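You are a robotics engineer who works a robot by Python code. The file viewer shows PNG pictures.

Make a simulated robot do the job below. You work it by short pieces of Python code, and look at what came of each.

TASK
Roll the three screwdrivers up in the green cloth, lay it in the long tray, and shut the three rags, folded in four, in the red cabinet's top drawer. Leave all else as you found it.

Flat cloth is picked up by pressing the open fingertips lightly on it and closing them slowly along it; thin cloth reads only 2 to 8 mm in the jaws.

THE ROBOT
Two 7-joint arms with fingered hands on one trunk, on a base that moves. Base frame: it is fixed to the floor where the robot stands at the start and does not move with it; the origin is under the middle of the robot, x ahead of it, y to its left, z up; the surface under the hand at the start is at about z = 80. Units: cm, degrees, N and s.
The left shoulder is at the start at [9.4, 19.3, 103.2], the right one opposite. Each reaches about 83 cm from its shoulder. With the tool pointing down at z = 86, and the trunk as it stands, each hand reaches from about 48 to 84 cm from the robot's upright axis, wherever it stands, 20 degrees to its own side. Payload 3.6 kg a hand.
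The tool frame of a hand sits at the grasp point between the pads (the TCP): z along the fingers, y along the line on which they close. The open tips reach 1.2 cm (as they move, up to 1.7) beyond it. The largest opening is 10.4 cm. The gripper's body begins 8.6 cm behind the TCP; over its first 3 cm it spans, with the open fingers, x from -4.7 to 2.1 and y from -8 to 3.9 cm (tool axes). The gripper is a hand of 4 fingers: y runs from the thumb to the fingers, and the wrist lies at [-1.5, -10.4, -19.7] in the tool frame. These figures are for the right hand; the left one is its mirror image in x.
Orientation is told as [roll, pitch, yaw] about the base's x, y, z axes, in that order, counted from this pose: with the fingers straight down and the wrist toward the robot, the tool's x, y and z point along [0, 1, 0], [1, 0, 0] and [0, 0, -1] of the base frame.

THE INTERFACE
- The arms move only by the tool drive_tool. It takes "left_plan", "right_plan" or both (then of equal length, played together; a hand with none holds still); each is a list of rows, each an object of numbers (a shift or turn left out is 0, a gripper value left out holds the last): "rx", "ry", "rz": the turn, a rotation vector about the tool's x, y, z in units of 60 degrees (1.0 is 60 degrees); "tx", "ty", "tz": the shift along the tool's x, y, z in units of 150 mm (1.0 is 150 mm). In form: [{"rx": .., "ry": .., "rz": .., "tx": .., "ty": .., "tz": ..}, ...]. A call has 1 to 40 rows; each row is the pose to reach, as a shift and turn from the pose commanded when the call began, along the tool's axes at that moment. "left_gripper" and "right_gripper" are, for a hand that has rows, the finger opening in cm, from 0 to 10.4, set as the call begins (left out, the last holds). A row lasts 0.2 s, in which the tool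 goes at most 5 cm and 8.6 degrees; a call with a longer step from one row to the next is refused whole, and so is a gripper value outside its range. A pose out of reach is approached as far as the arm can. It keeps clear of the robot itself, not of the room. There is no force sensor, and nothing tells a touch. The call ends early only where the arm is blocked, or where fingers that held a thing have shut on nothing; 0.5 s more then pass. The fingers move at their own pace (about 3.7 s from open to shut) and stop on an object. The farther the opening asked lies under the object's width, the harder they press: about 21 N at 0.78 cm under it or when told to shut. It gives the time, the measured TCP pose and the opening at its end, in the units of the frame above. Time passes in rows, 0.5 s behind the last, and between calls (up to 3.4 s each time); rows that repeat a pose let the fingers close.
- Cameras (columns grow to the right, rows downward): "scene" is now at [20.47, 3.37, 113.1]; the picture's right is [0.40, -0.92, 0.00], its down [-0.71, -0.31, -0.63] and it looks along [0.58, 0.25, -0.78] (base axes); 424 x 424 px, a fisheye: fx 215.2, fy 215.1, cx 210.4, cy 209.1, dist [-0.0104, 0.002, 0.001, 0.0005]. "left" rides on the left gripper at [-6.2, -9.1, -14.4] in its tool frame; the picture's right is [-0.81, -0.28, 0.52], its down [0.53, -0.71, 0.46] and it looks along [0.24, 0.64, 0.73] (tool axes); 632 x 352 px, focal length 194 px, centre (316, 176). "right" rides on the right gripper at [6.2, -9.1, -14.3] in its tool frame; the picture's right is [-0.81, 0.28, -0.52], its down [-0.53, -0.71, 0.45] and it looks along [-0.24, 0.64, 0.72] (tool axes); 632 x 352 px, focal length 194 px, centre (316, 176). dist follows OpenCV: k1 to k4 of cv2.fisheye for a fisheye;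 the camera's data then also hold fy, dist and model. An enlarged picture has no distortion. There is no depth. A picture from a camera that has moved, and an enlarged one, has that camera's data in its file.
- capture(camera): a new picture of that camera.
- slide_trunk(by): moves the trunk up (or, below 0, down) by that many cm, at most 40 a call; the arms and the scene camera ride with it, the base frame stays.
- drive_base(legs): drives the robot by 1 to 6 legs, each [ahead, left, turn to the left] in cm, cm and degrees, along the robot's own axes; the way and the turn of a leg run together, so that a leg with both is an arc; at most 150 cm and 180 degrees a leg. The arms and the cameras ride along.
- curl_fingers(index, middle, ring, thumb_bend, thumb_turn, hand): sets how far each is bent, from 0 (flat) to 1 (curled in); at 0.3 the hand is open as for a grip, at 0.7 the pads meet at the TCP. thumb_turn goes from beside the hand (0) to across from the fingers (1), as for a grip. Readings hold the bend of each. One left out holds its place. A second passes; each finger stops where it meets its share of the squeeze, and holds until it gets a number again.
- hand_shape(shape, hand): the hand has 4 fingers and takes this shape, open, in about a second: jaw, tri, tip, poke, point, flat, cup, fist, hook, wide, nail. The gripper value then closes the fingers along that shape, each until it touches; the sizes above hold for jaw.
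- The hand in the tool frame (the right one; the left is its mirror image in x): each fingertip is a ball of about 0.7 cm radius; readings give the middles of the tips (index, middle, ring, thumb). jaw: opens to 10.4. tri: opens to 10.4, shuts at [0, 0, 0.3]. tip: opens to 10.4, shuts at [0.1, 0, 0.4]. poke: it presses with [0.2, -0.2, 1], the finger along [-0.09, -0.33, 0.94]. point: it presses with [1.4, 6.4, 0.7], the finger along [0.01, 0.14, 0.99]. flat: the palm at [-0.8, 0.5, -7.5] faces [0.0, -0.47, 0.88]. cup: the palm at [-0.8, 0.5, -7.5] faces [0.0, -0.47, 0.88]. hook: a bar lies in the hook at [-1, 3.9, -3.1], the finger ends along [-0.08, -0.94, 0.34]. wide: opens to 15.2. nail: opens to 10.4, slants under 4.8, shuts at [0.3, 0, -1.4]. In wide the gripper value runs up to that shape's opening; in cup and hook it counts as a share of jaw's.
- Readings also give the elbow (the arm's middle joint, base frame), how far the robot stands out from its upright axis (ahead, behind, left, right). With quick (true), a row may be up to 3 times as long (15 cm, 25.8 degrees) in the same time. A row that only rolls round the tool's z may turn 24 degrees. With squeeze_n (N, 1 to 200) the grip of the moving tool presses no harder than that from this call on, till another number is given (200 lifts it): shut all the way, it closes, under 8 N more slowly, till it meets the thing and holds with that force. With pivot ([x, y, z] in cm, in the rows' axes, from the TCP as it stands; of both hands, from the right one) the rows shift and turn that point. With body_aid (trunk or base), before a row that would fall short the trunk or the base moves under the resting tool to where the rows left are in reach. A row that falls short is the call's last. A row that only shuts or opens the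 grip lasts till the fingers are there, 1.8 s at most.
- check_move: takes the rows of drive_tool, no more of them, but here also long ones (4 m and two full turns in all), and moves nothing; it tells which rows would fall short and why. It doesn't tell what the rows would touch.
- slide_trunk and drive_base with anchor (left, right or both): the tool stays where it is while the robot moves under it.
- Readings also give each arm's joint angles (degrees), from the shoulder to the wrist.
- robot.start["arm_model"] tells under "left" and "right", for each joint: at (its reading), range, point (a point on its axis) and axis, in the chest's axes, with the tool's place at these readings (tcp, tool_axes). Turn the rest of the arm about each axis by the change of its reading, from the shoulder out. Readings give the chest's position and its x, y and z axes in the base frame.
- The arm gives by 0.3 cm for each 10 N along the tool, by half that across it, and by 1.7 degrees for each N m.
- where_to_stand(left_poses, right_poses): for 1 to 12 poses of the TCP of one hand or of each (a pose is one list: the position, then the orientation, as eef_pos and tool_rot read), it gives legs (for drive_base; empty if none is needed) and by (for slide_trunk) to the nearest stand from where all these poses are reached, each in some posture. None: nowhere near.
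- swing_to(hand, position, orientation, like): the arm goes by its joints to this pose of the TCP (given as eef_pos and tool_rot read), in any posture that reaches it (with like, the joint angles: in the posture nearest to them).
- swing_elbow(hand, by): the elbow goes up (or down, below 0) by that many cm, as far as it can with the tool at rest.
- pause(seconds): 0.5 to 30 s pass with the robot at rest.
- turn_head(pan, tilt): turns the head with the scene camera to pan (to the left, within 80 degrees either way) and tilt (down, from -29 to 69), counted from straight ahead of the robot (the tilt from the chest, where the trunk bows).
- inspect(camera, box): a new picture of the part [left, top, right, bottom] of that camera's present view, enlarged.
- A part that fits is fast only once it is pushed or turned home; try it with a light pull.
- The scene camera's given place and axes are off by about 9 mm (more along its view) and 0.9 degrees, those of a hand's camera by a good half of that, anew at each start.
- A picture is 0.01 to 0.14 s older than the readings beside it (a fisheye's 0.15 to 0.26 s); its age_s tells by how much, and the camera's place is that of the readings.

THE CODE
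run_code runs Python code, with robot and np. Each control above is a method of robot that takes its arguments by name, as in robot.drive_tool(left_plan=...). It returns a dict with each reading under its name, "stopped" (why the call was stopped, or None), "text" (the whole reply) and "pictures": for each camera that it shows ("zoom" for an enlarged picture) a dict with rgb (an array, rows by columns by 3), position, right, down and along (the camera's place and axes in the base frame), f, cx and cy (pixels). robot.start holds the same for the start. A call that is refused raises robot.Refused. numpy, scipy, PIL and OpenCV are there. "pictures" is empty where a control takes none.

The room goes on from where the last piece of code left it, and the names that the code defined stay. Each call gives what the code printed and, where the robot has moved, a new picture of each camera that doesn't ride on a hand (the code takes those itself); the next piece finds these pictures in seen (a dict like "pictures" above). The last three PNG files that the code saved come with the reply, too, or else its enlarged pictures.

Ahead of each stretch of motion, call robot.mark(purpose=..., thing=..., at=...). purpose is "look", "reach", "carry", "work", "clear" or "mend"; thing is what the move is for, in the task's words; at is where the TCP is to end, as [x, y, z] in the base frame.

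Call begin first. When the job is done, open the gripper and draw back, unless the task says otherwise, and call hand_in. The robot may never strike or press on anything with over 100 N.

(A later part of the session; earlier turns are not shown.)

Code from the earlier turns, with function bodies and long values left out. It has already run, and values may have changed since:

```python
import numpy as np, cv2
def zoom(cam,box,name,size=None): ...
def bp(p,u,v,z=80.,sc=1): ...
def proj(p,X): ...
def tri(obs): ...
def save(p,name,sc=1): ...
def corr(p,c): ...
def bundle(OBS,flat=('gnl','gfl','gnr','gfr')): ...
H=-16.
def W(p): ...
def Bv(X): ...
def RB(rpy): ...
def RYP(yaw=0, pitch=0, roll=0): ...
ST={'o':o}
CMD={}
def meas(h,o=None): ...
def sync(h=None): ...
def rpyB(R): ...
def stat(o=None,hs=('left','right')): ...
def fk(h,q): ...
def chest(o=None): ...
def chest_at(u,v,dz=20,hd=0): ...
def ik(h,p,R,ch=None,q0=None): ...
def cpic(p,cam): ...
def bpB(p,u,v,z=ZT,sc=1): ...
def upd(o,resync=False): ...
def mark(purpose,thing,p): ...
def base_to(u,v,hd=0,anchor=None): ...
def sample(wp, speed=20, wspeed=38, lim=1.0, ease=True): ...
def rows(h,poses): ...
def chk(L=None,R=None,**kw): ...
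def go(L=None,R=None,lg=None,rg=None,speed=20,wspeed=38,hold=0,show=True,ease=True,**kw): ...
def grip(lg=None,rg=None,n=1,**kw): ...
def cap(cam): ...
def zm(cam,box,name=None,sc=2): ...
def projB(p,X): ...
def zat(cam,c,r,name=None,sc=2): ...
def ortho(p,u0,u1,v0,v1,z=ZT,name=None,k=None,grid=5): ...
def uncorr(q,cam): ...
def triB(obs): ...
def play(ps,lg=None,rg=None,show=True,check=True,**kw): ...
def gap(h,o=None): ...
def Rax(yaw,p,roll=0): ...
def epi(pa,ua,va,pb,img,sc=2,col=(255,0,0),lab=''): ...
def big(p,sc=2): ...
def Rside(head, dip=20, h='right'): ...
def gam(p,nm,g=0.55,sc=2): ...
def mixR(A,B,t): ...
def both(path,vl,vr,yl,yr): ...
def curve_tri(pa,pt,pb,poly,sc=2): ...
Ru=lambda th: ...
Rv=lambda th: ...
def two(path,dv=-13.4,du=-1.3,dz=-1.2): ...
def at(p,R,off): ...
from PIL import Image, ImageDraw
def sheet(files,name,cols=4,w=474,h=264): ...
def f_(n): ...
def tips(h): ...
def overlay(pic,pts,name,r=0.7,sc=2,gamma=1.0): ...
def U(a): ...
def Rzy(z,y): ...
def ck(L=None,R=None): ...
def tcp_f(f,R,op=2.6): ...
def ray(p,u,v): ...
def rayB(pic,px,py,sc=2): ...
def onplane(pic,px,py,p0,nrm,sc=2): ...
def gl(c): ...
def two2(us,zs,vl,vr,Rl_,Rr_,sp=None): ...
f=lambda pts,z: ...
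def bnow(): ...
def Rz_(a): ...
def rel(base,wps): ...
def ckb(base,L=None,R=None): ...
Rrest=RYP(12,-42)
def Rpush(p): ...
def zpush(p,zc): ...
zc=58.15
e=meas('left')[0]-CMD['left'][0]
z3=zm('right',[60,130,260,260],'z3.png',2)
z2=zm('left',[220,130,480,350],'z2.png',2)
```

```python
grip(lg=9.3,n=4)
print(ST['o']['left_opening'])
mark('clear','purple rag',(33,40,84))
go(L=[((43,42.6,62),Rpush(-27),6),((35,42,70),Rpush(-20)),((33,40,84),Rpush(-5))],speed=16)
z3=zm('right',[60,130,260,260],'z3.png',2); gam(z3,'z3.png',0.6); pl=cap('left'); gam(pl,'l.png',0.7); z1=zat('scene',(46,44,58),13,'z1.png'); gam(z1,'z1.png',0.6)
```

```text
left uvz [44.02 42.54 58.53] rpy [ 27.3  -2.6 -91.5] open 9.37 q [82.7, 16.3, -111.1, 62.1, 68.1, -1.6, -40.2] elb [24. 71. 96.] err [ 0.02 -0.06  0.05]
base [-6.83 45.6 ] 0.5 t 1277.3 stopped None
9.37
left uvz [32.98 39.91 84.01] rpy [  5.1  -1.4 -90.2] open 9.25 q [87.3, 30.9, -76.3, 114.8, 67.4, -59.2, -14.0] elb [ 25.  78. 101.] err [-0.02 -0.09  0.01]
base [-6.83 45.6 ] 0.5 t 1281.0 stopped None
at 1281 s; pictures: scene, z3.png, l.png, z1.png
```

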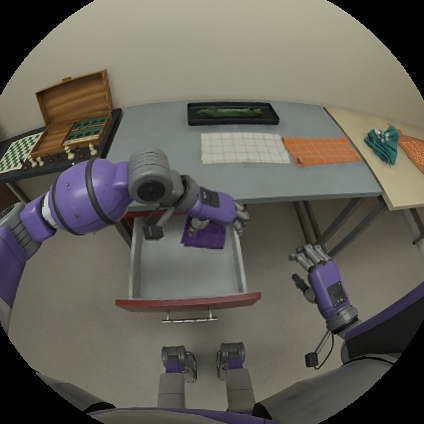

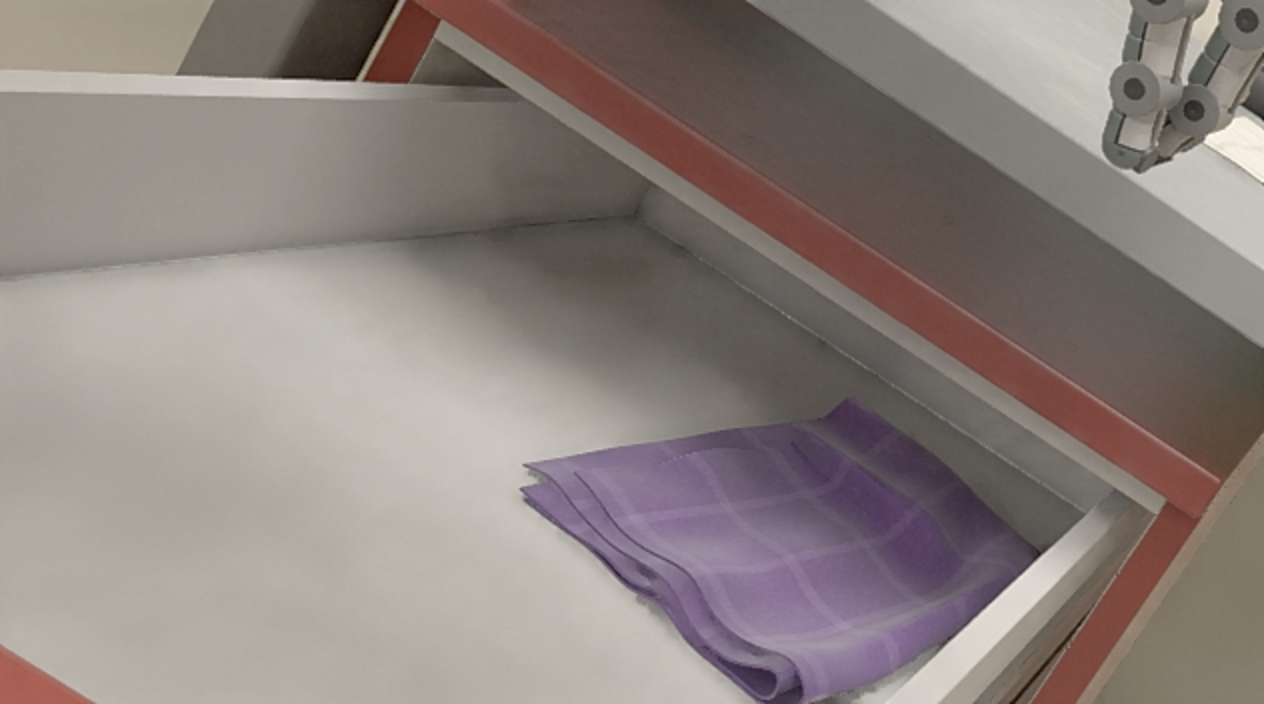

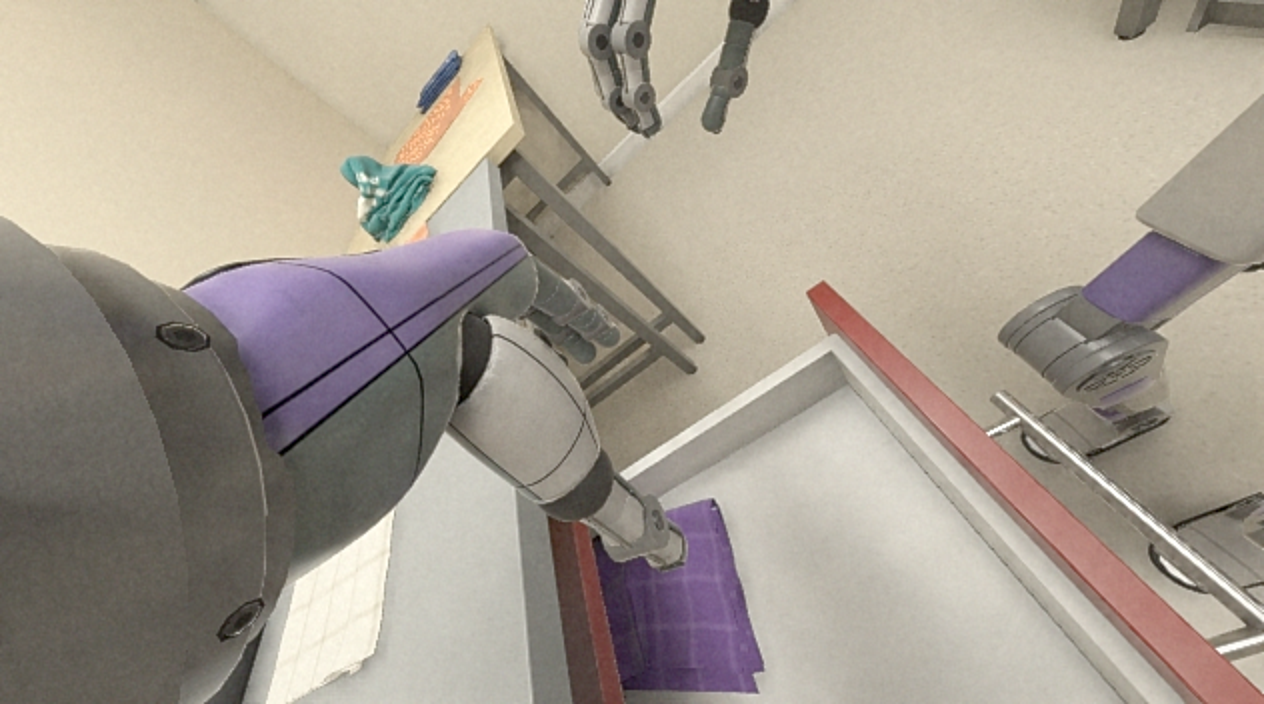

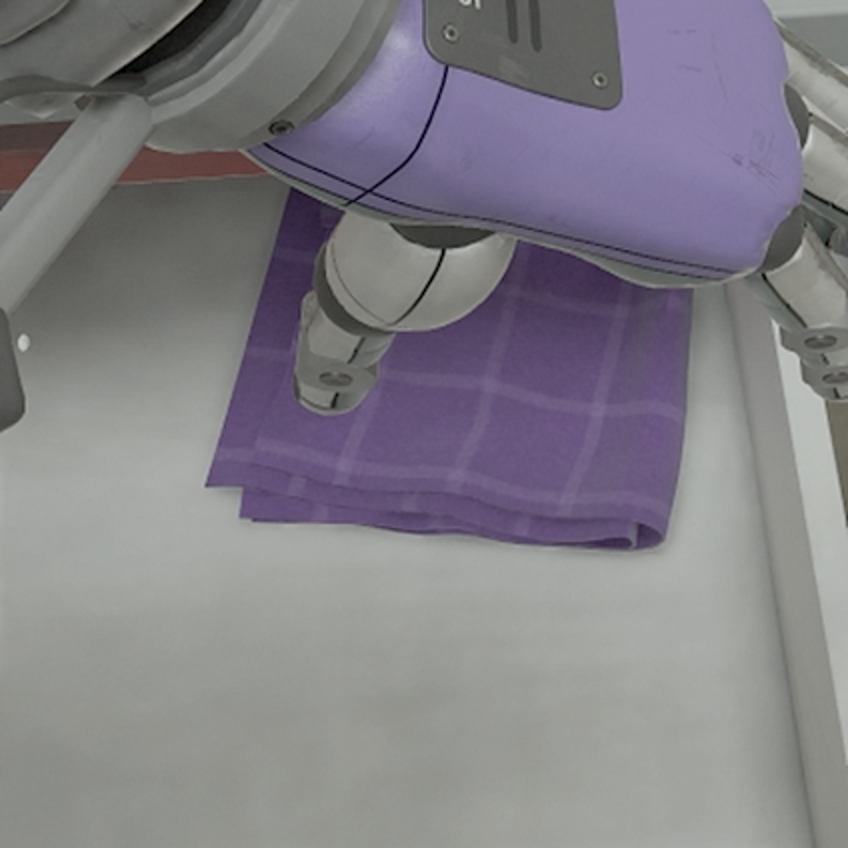

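```python
Lw=[((40,60,93),RYP(-90)),((44,66.5,93),RYP(-90))]
for w in ([((32,28,90),RYP(12,-10)),((43,34,93),RYP(97))],[((34,28,86),RYP(0,0)),((43,34,93),RYP(97))],[((38,28,88),RYP(-10,-20)),((43,34,93),RYP(97))]):
    ck(L=Lw,R=w)
for b in ((9,6),(7,6)):
    ckb(b,L=[((60,27,93),RYP(-90)),((66.6,27,81),RYP(-90))])
print(robot.start['arm_model']['right'])
```

```text
19 rows: right hand would fall short: row 1, 2, 3, 4, 5, 6, 7, 8, 9, 10, 11, 12, 13, 14, 15, 16, 17, 18 (row 1: joint 4 at its end (1 is at the shoulder); short by 1.3 cm and 3.0 degrees; another posture of the arm reaches the last pose; with body_aid the robot looks for a place from which the rows are in reach)
21 rows: right hand would fall short: row 1, 2, 3, 4, 5, 6, 7, 8, 9, 10, 11, 12, 13, 14, 15, 16, 17, 18 (row 1: joint 4 at its end (1 is at the shoulder); short by 1.3 cm and 4.0 degrees; another posture of the arm reaches the last pose; with body_aid the robot looks for a place from which the rows are in reach)
23 rows: right hand would fall short: row 1, 2, 3, 4, 5, 6, 7, 8, 9, 10, 11, 12, 13, 14, 15, 16, 17, 18, 19, 20 (row 1: joint 4 at its end (1 is at the shoulder); short by 1.8 cm and 3.0 degrees; another posture of the arm reaches the last pose; with body_aid the robot looks for a place from which the rows are in reach)
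(9, 6) 16 rows: every row is in reach
(7, 6) 16 rows: every row is in reach
{'at': [95.4, 13.34, -39.22, 106.15, 26.11, -113.62, 45.61], 'range': [[-66.0, 170.0], [-23.0, 147.0], [-147.0, 147.0], [2.0, 144.0], [-164.0, 164.0], [-115.0, 115.0], [-172.0, 172.0]], 'point': [[2.0, -12.46, 0.0], [2.0, -19.26, 0.0], [11.07, -21.42, 0.86], [32.43, -24.66, 5.15], [33.36, -18.77, 12.75], [29.45, -5.94, 27.02], [34.72, -5.94, 25.45]], 'axis': [[0.0, -1.0, 0.0], [0.0941, 0.0, -0.9956], [0.9687, -0.2307, 0.0916], [-0.2374, -0.7538, 0.6127], [-0.2, 0.6551, 0.7286], [0.2051, -0.6991, 0.6849], [0.958, 0.0, -0.2869]], 'slides': [False, False, False, False, False, False, False], 'tcp': [49.55, -4.45, 17.32], 'tool_axes': [[-0.0001, 1.0, -0.0006], [0.8056, 0.0005, 0.5924], [0.5924, -0.0004, -0.8056]]}
at 1281 s; pictures: scene
```

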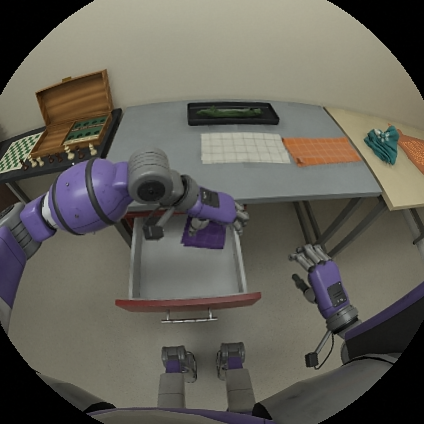

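```python
Lw=[((37,50,89),RYP(-90)),((42,60,92),RYP(-90)),((46,66.5,92),RYP(-90))]
for w in ([((36,20,87),Rrest),((44,26,90),RYP(45,-10)),((46,33,92),RYP(97))],[((40,22,87),RYP(5,-35)),((45,28,89),RYP(20,0)),((46,33,92),RYP(97))],[((42,24,87),RYP(0,-40)),((47,28,89),RYP(50,-25)),((46,33,92),RYP(97))]):
    ck(L=Lw,R=w)
```

```text
18 rows: every row is in reach
22 rows: every row is in reach
21 rows: every row is in reach
at 1281 s; pictures: scene
```

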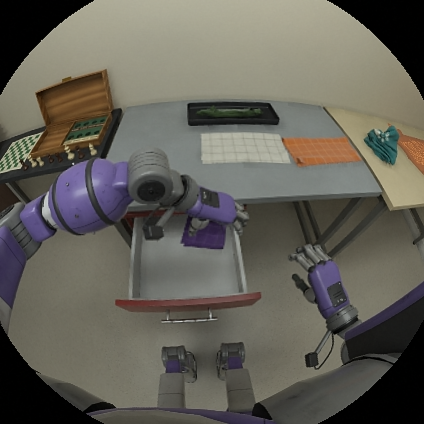

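```python
def legs_to(pts):
    b=ST['o']['robot x, y, heading']; x=np.array(b[:2],float); h=b[2]; out=[]
    for p_ in pts:
        hd=p_[2] if len(p_)>2 else 0
        t=W([p_[0],p_[1],0])[:2]; d=t-x; th=np.radians(hd+H-h); a=np.radians(h)+th/2; k=1 if abs(th)<1e-4 else (th/2)/np.sin(th/2)
        out.append([round(float(q),2) for q in (k*(np.cos(a)*d[0]+np.sin(a)*d[1]),k*(-np.sin(a)*d[0]+np.cos(a)*d[1]),np.degrees(th))]); x=t; h=hd+H
    return out
mark('reach','white rag',(66.5,27,81))
lg_=legs_to([(-6,11),(8,5)]); print(lg_)
upd(robot.drive_base(legs=lg_),True); stat()
z1=zat('scene',(66,27,80),18,'z1.png'); ortho(z1,52,80,8,46,z=80.3,name='o1.png'); z2=zat('scene',(66,-6,80),19,'z2.png'); ortho(z2,52,80,-26,16,z=80.3,name='o2.png')
```

```text
[[0.68, -34.61, -0.5], [14.0, -6.0, 0.0]]
left uvz [47.85 -0.32 83.99] rpy [  5.1  -1.4 -90.6] open 9.25 q [87.3, 30.9, -76.2, 114.8, 67.4, -59.2, -14.0] elb [ 40.  38. 101.] err [0. 0. 0.]
right uvz [ 36.73 -16.29  84.93] rpy [  0.  -42.1  11.5] open 3.45 q [18.9, 86.4, -75.8, 144.0, -84.2, -71.5, 120.7] elb [ 15. -45. 110.] err [0. 0. 0.]
base [7.98 5.7 ] -0.4 t 1285.9 stopped None
at 1286 s; pictures: scene, o1.png, z2.png, o2.png
```

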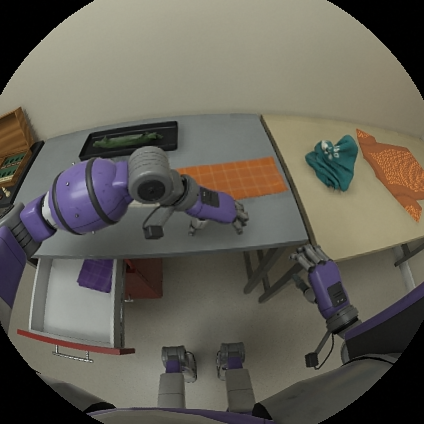

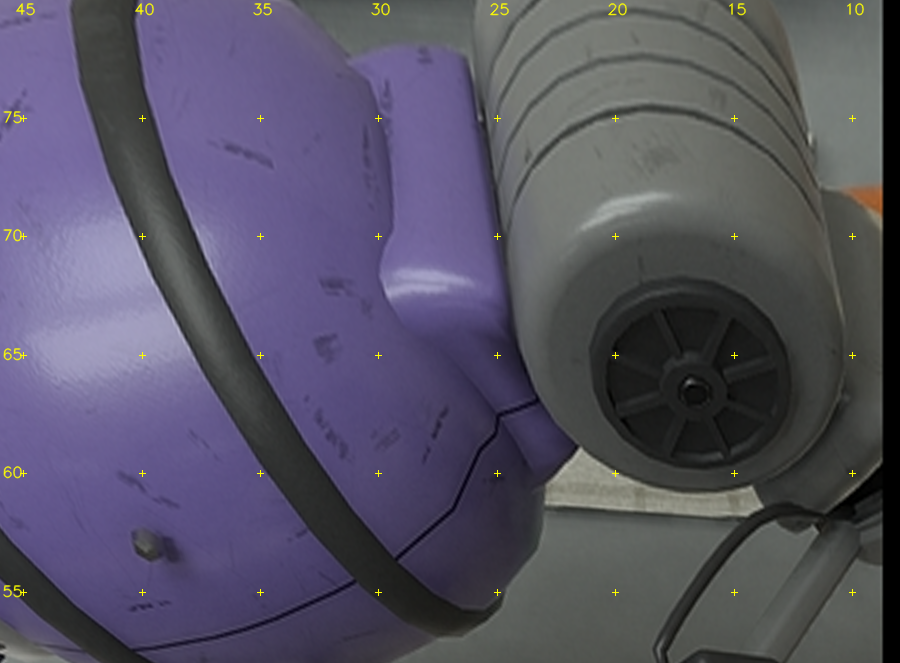

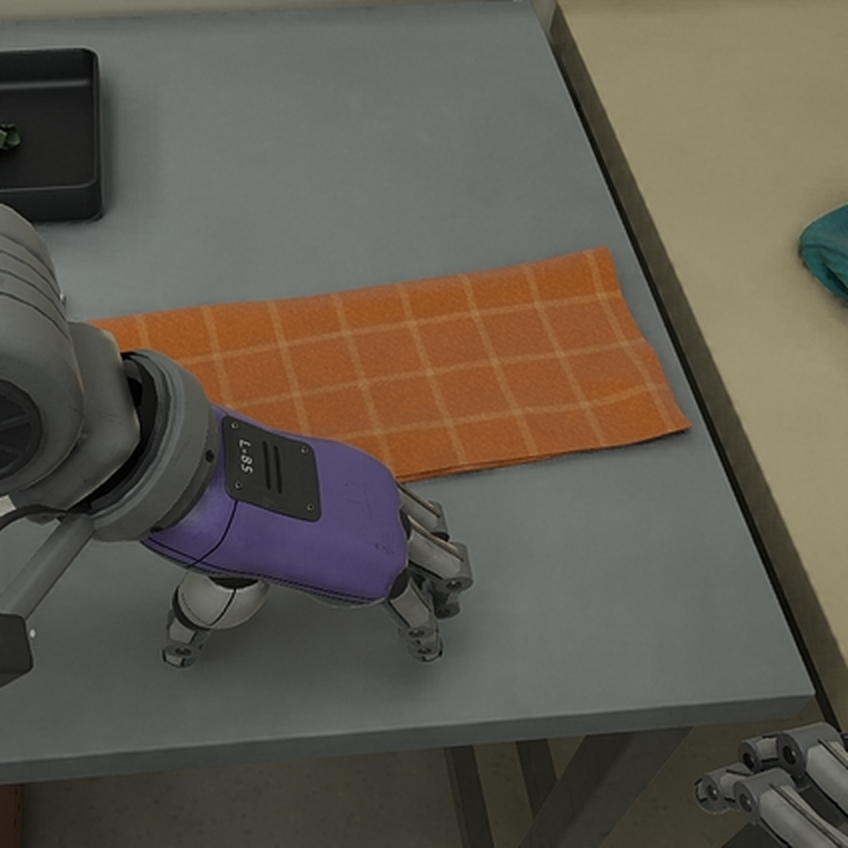

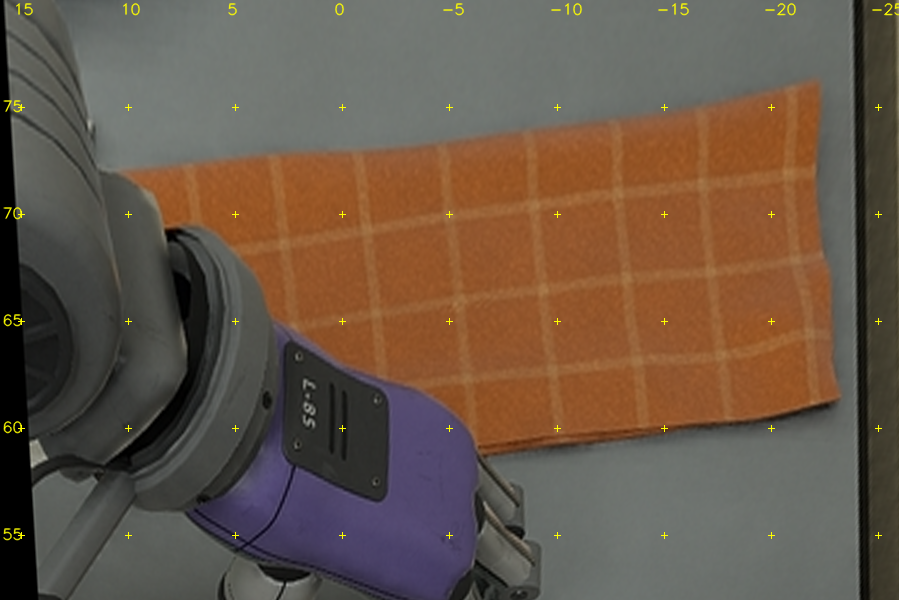

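```python
RpL=RYP(-90.5); RpR=RYP(96.5)
Lw=[((54,10,88),RYP(-90)),((62,22,89),RpL),((66.7,26.9,86),RpL)]
Rw=[((51,-19,88),Rrest),((60,-12,90),RYP(45,-10)),((66.5,-5.3,86),RpR)]
ck(L=Lw+[((66.7,26.9,81),RpL)],R=Rw+[((66.5,-5.3,81),RpR)])
mark('reach','white rag and orange rag',(66.7,26.9,81))
go(L=Lw,R=Rw,lg=5,rg=5,speed=18)
z1=zat('scene',(66,27,80),18,'z1.png'); ortho(z1,52,80,8,46,z=80.3,name='o1.png'); z2=zat('scene',(66,-3,80),19,'z2.png'); ortho(z2,52,80,-26,16,z=80.3,name='o2.png')
```

```text
19 rows: every row is in reach
left uvz [66.68 26.85 86.06] rpy [  0.2  -0.3 -90.7] open 4.99 q [95.9, 38.8, -61.7, 58.4, 104.1, -82.2, -77.8] elb [ 40.  42. 106.] err [-0.02 -0.05  0.06]
right uvz [66.43 -5.25 86.05] rpy [ 0.   0.1 96.4] open 4.96 q [100.0, 29.2, -70.3, 60.5, 105.4, -77.2, -72.2] elb [ 42. -27. 107.] err [-0.07  0.05  0.05]
base [8.02 5.68] -0.4 t 1290.9 stopped None
at 1291 s; pictures: scene, o1.png, z2.png, o2.png
```

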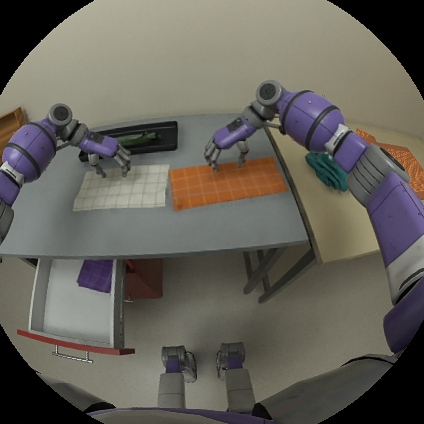

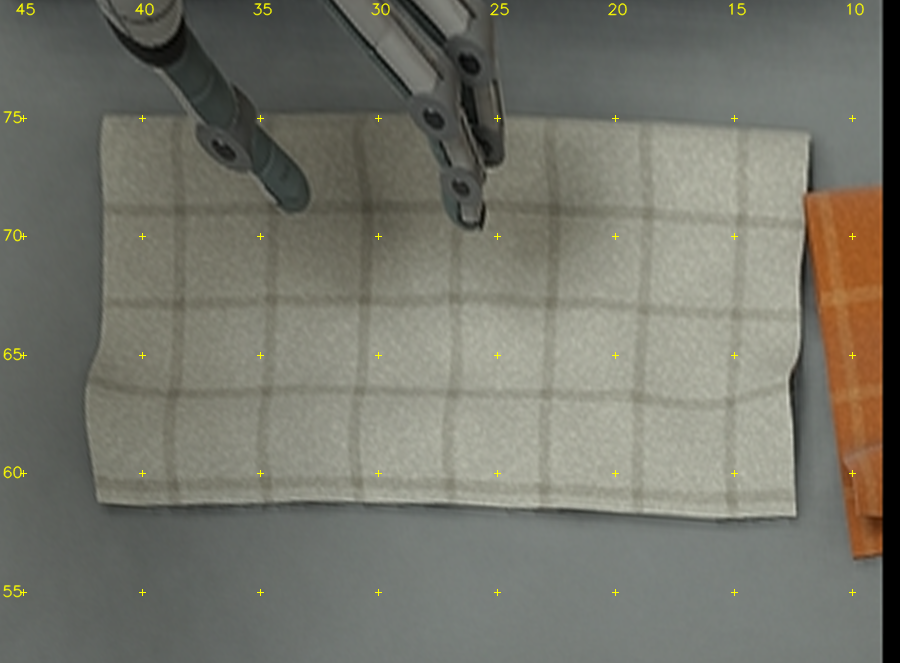

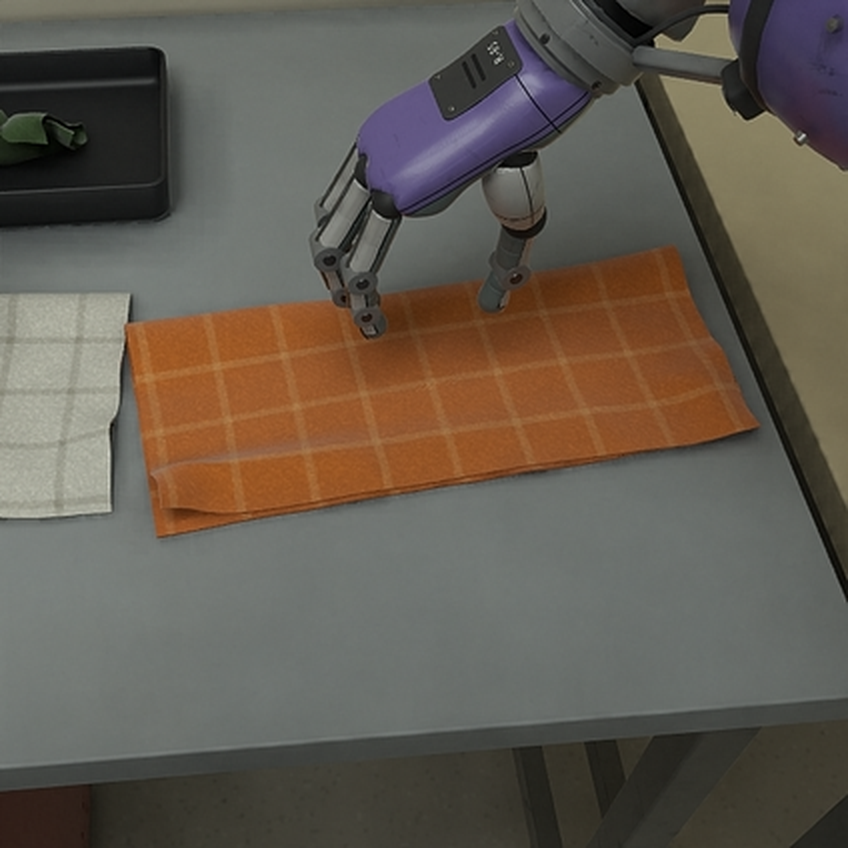

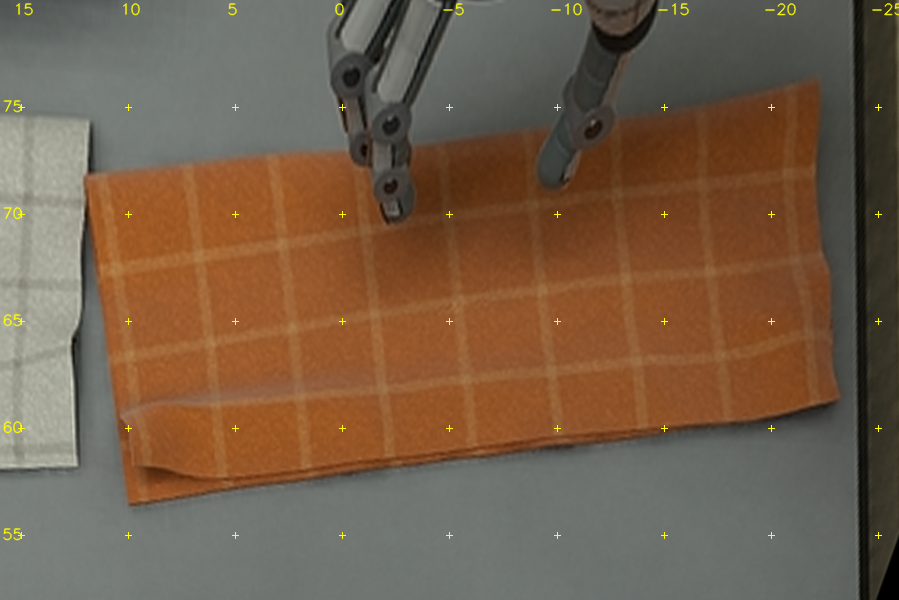

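```python
mark('reach','white rag and orange rag',(67.2,26.9,81.1))
go(L=[((67.2,26.9,83),RpL),((67.2,26.9,81.1),RpL,6)],R=[((66.4,-5.7,83),RpR),((66.4,-5.7,81.1),RpR,6)],speed=10)
eL=meas('left')[0]-CMD['left'][0]; eR=meas('right')[0]-CMD['right'][0]
if eL[2]>0.13 and eR[2]>0.13:
    grip(lg=0,rg=0,n=2,squeeze_n=22)
print(ST['o']['left_fingertips'],ST['o']['right_fingertips'])
z1=zat('scene',(65,27,81),16,'z1.png'); z2=zat('scene',(65,-6,81),17,'z2.png')
```

```text
left uvz [67.21 26.86 81.33] rpy [  0.3  -0.4 -90.7] open 5.02 q [92.6, 34.7, -61.4, 50.2, 102.8, -79.8, -84.5] elb [ 40.  40. 105.] err [ 0.01 -0.04  0.23]
right uvz [66.3  -5.59 81.35] rpy [-0.1  0.  96.3] open 4.96 q [96.3, 27.5, -71.8, 55.8, 105.5, -73.8, -77.7] elb [ 42. -26. 105.] err [-0.1   0.11  0.25]
base [8.02 5.68] -0.4 t 1292.2 stopped None
left uvz [67.27 26.84 81.46] rpy [  0.4  -0.3 -90.7] open 0.0 q [92.8, 34.7, -61.4, 50.3, 102.7, -79.8, -84.3] elb [ 40.  40. 105.] err [ 0.07 -0.06  0.36]
right uvz [66.36 -5.61 81.46] rpy [-0.2  0.  96.3] open 0.0 q [96.4, 27.6, -71.8, 55.8, 105.5, -73.9, -77.6] elb [ 42. -26. 105.] err [-0.04  0.09  0.36]
base [8.02 5.68] -0.4 t 1295.1 stopped None
[[-0.68, 0.22, 0.35], [1.03, 0.33, 0.42], [2.76, 0.14, 0.14], [0.04, -1.14, 0.28]] [[0.66, 0.19, 0.4], [-1.01, 0.42, 0.4], [-2.75, 0.07, 0.01], [0.04, -1.19, 0.36]]
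at 1295 s; pictures: scene, z1.png, z2.png
```

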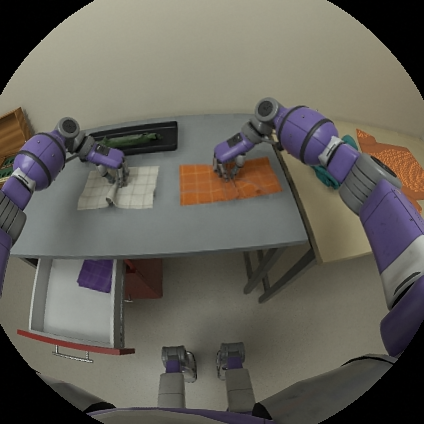

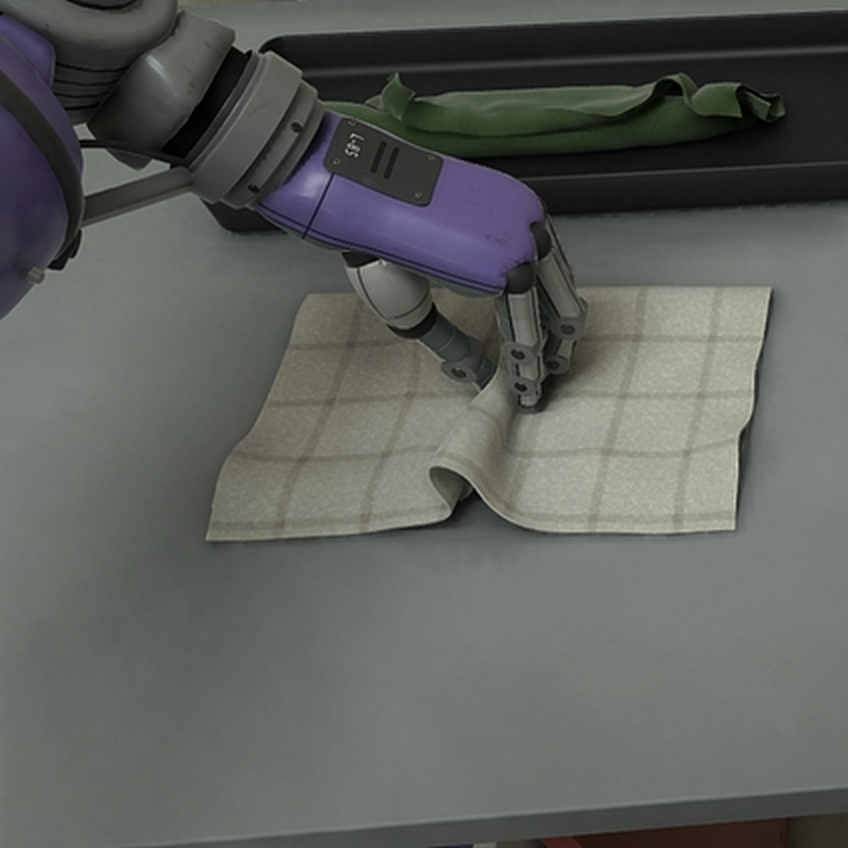

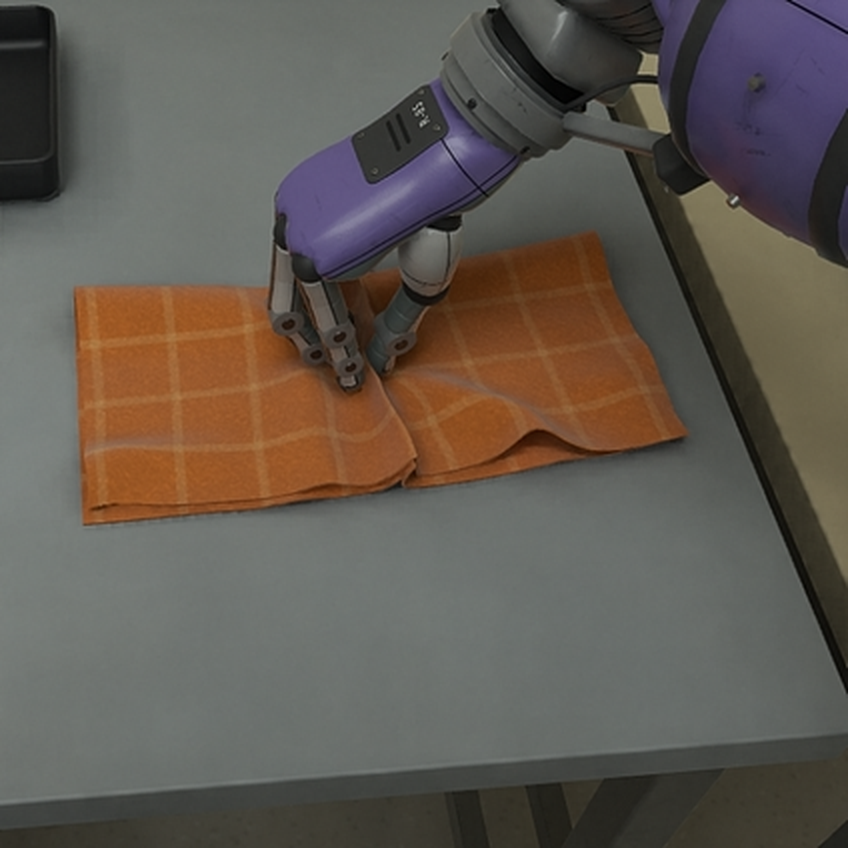

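```python
z3=zat('scene',(63,-6,81),6,'z3.png')
mark('work','white rag and orange rag',(64,26.9,98))
go(L=[((67,26.9,88),RpL)],R=[((66.2,-5.7,88),RpR)],speed=6)
print(ST['o']['left_fingertips'],ST['o']['right_fingertips'])
z1=zat('scene',(65,27,84),14,'z1.png'); z2=zat('scene',(65,-6,84),14,'z2.png')
```

```text
left uvz [66.92 26.89 88.  ] rpy [  0.2  -0.2 -90.7] open 0.0 q [98.4, 39.2, -62.6, 58.9, 105.2, -83.4, -76.5] elb [ 40.  42. 107.] err [-0.08 -0.01  0.  ]
right uvz [66.17 -5.64 88.09] rpy [ 0.   0.1 96.3] open 0.0 q [102.5, 31.0, -71.7, 63.1, 107.4, -77.8, -70.3] elb [ 42. -28. 108.] err [-0.03  0.06  0.09]
base [8.02 5.68] -0.4 t 1297.6 stopped None
[[-0.68, 0.22, 0.35], [1.03, 0.33, 0.42], [2.76, 0.14, 0.14], [0.04, -1.14, 0.28]] [[0.66, 0.19, 0.4], [-1.01, 0.42, 0.4], [-2.75, 0.07, 0.01], [-0.02, -1.06, 0.36]]
at 1299 s; pictures: scene, z3.png, z1.png, z2.png
```

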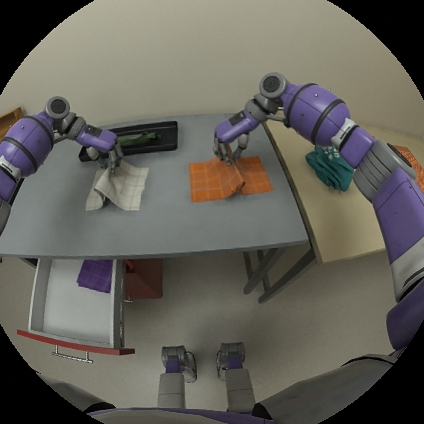

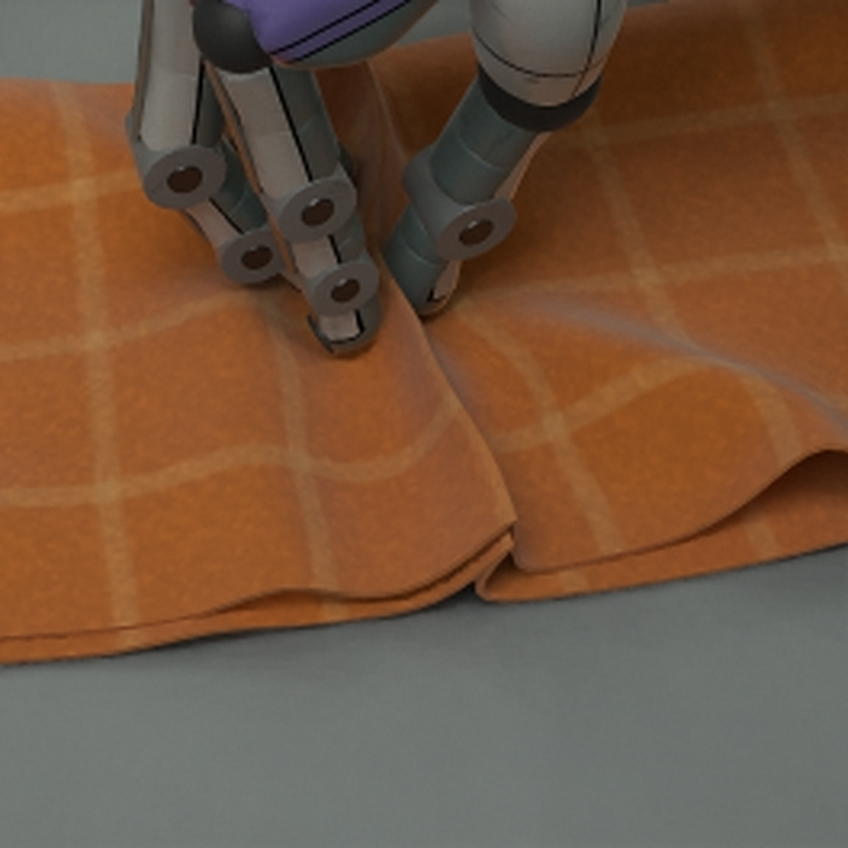

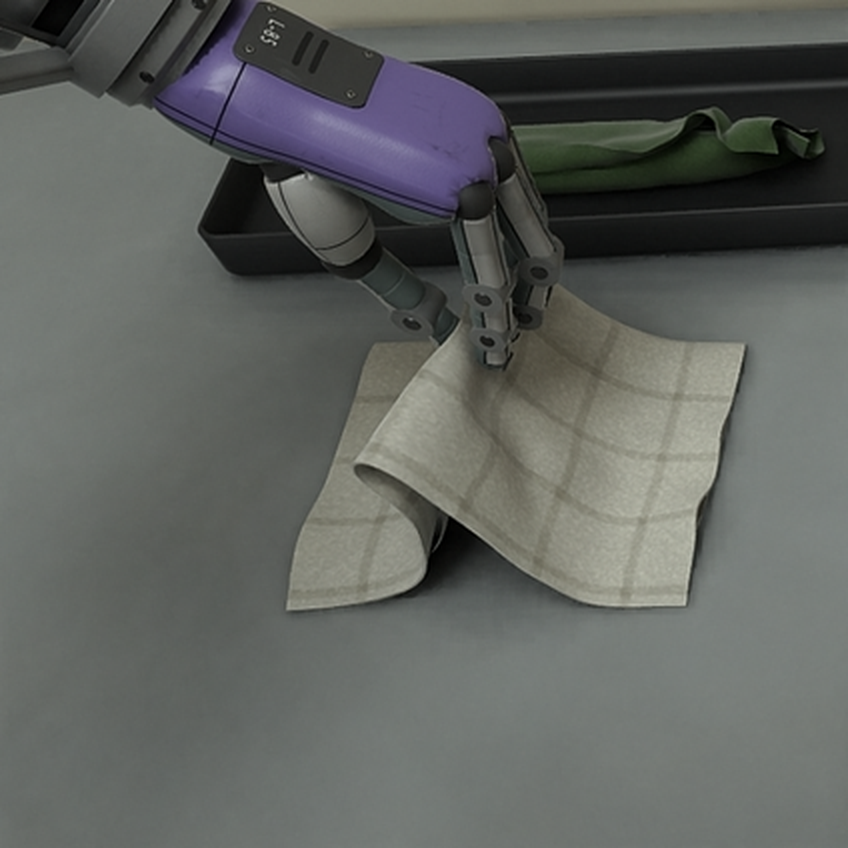

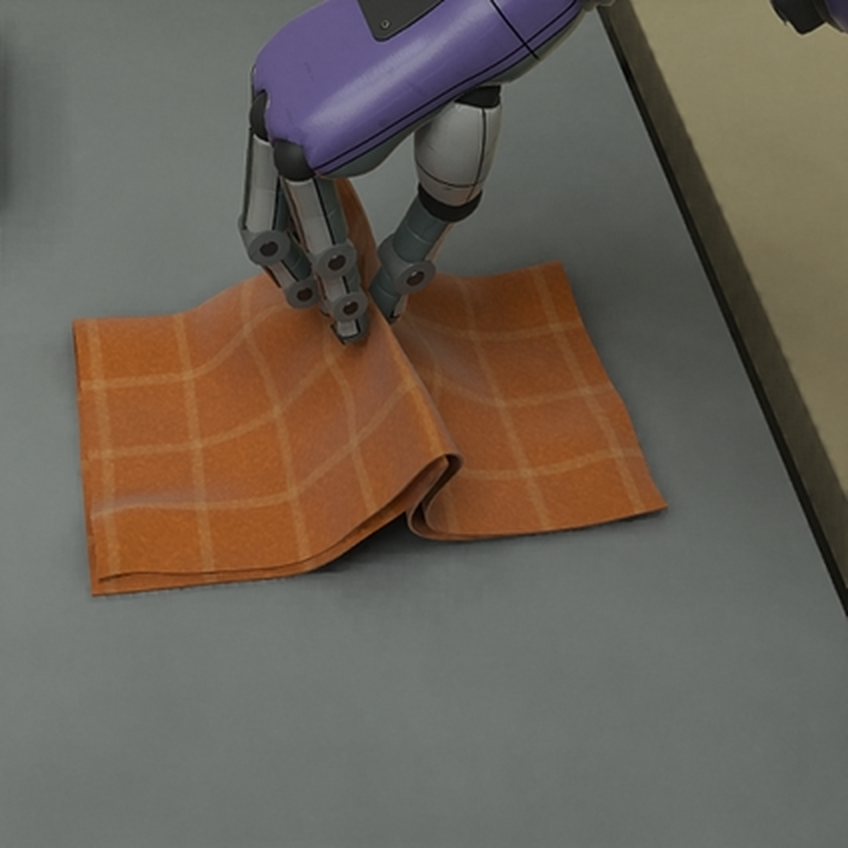

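```python
Lw=[((66,26.9,94),RpL),((62,25,99.5),RpL),((52,19,100),RYP(-88))]; Rw=[((65.5,-5.7,95),RpR),((62,-7,101),RYP(92)),((52,-14,101.5),RYP(70))]
ck(L=Lw,R=Rw)
go(L=Lw,R=Rw,speed=10)
print(ST['o']['left_fingertips'],ST['o']['right_fingertips'])
z1=zat('scene',(52,19,92),12,'z1.png'); z2=zat('scene',(52,-14,92),12,'z2.png'); pl=cap('left'); gam(pl,'l.png',0.8)
```

```text
8 rows: every row is in reach
left uvz [ 51.94  19.05 100.  ] rpy [  0.   -0.2 -88.1] open 0.0 q [101.4, 57.0, -59.2, 112.3, 108.0, -77.3, -34.7] elb [ 34.  50. 111.] err [-0.06  0.05  0.  ]
right uvz [ 51.91 -13.86 101.57] rpy [-0.1  0.  70.2] open 0.0 q [106.5, 69.6, -63.4, 116.3, 107.7, -71.2, -24.9] elb [ 28. -42. 114.] err [-0.09  0.14  0.07]
base [8.02 5.68] -0.4 t 1306.1 stopped None
[[-0.68, 0.22, 0.35], [1.03, 0.33, 0.42], [2.76, 0.14, 0.14], [0.04, -1.14, 0.28]] [[0.66, 0.19, 0.4], [-1.01, 0.55, 0.48], [-2.75, 0.07, 0.01], [-0.13, -1.1, 0.35]]
at 1308 s; pictures: scene, z1.png, z2.png, l.png
```

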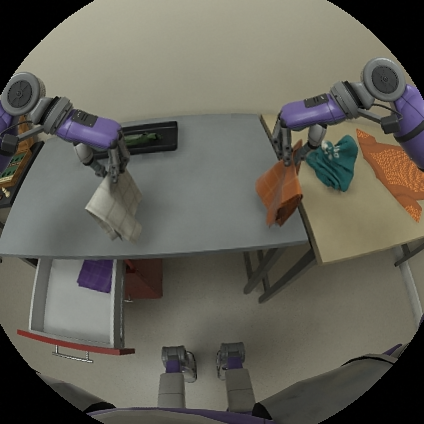

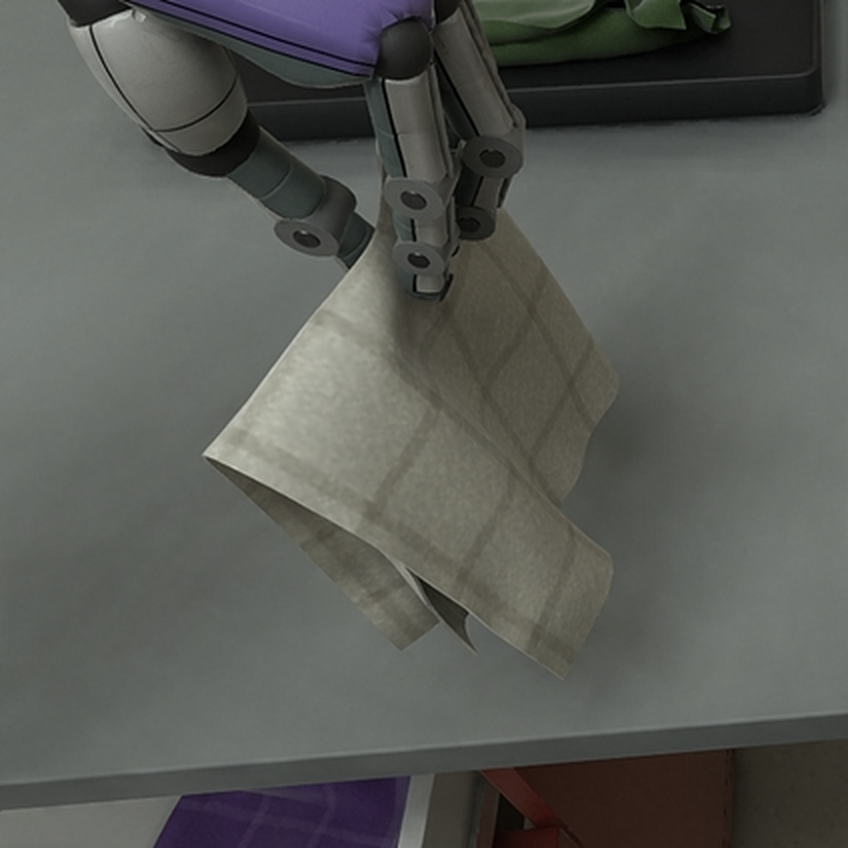

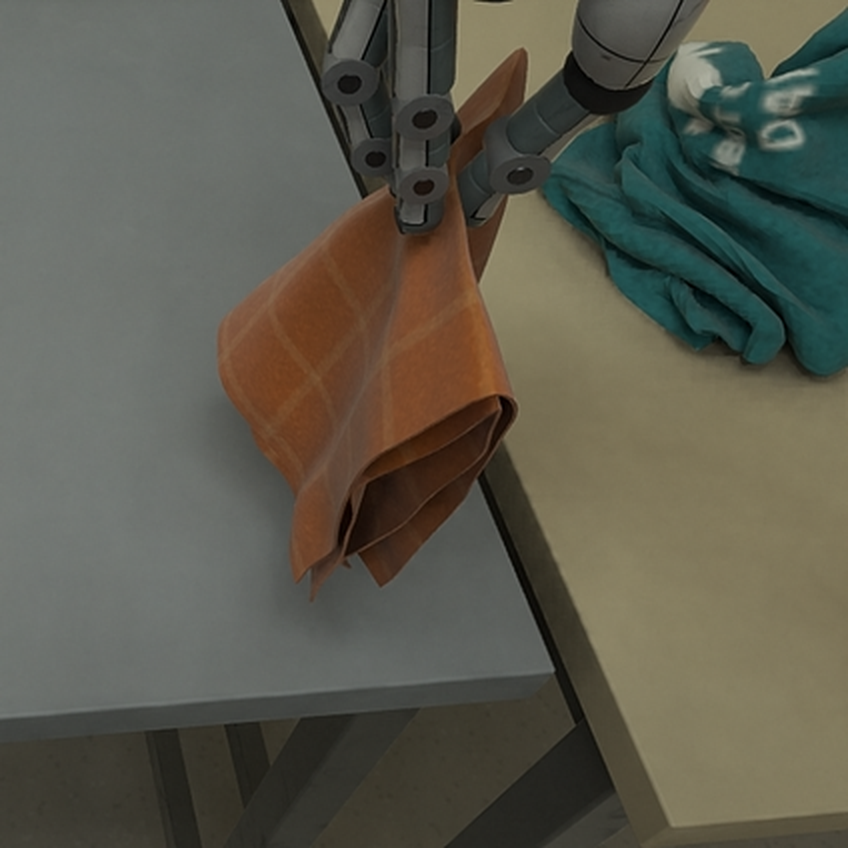

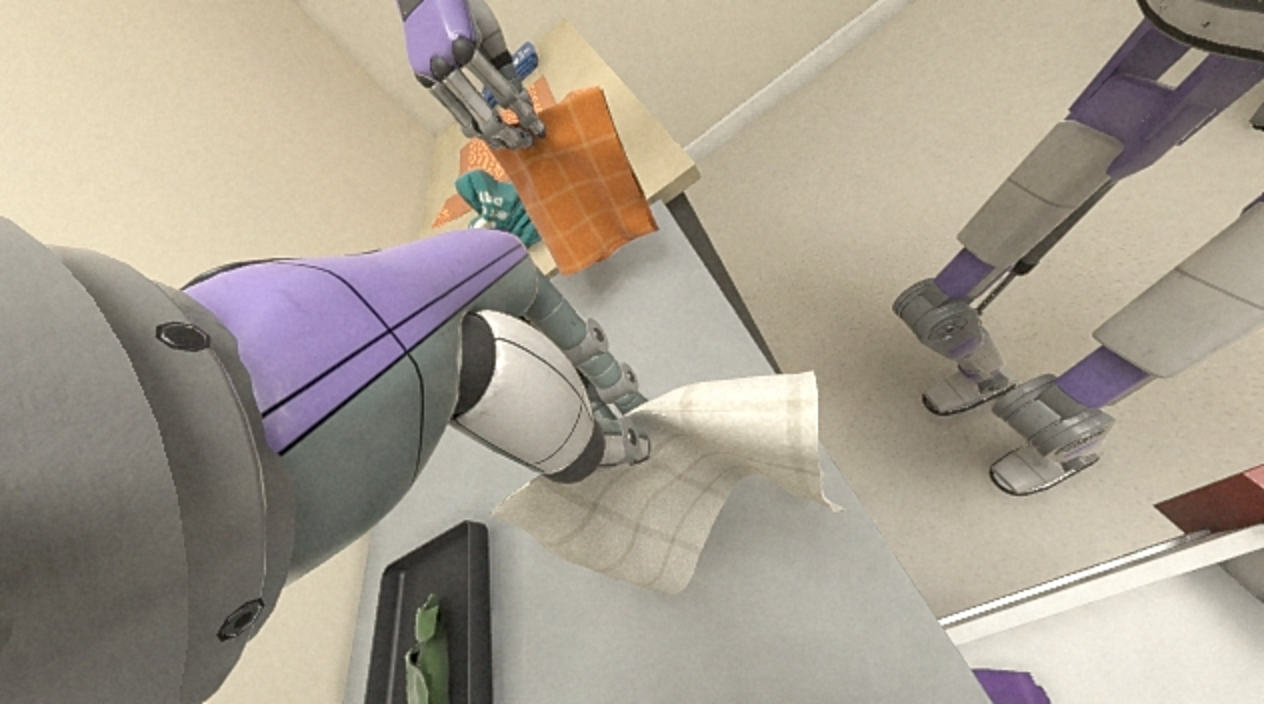

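```python
mark('carry','white rag and orange rag',(31,57,76))
upd(robot.drive_base(legs=legs_to([(-6.5,11),(-7,46)])),True); stat()
print(ST['o']['left_fingertips'],ST['o']['right_fingertips'])
z1=zat('scene',(36,49,58),19,'z1.png'); im=ortho(z1,18,60,28,70,z=57.3); Image.fromarray((255*(im/255.)**0.6).astype(np.uint8)).save('o.png')
```

```text
left uvz [ 36.73  59.91 100.01] rpy [  0.   -0.2 -87.7] open 0.0 q [101.4, 57.0, -59.2, 112.2, 108.1, -77.3, -34.8] elb [ 19.  90. 111.] err [0. 0. 0.]
right uvz [ 36.98  26.94 101.54] rpy [ 0.   0.  70.7] open 0.0 q [106.5, 69.6, -63.4, 116.3, 107.7, -71.2, -25.0] elb [ 14.  -1. 114.] err [0. 0. 0.]
base [-7.21 46.14] 0.2 t 1312.5 stopped None
[[-0.68, 0.22, 0.35], [1.03, 0.33, 0.42], [2.76, 0.14, 0.14], [0.04, -1.14, 0.28]] [[0.66, 0.19, 0.4], [-1.01, 0.55, 0.48], [-2.75, 0.07, 0.01], [-0.13, -1.1, 0.35]]
at 1313 s; pictures: scene, z1.png, o.png
```

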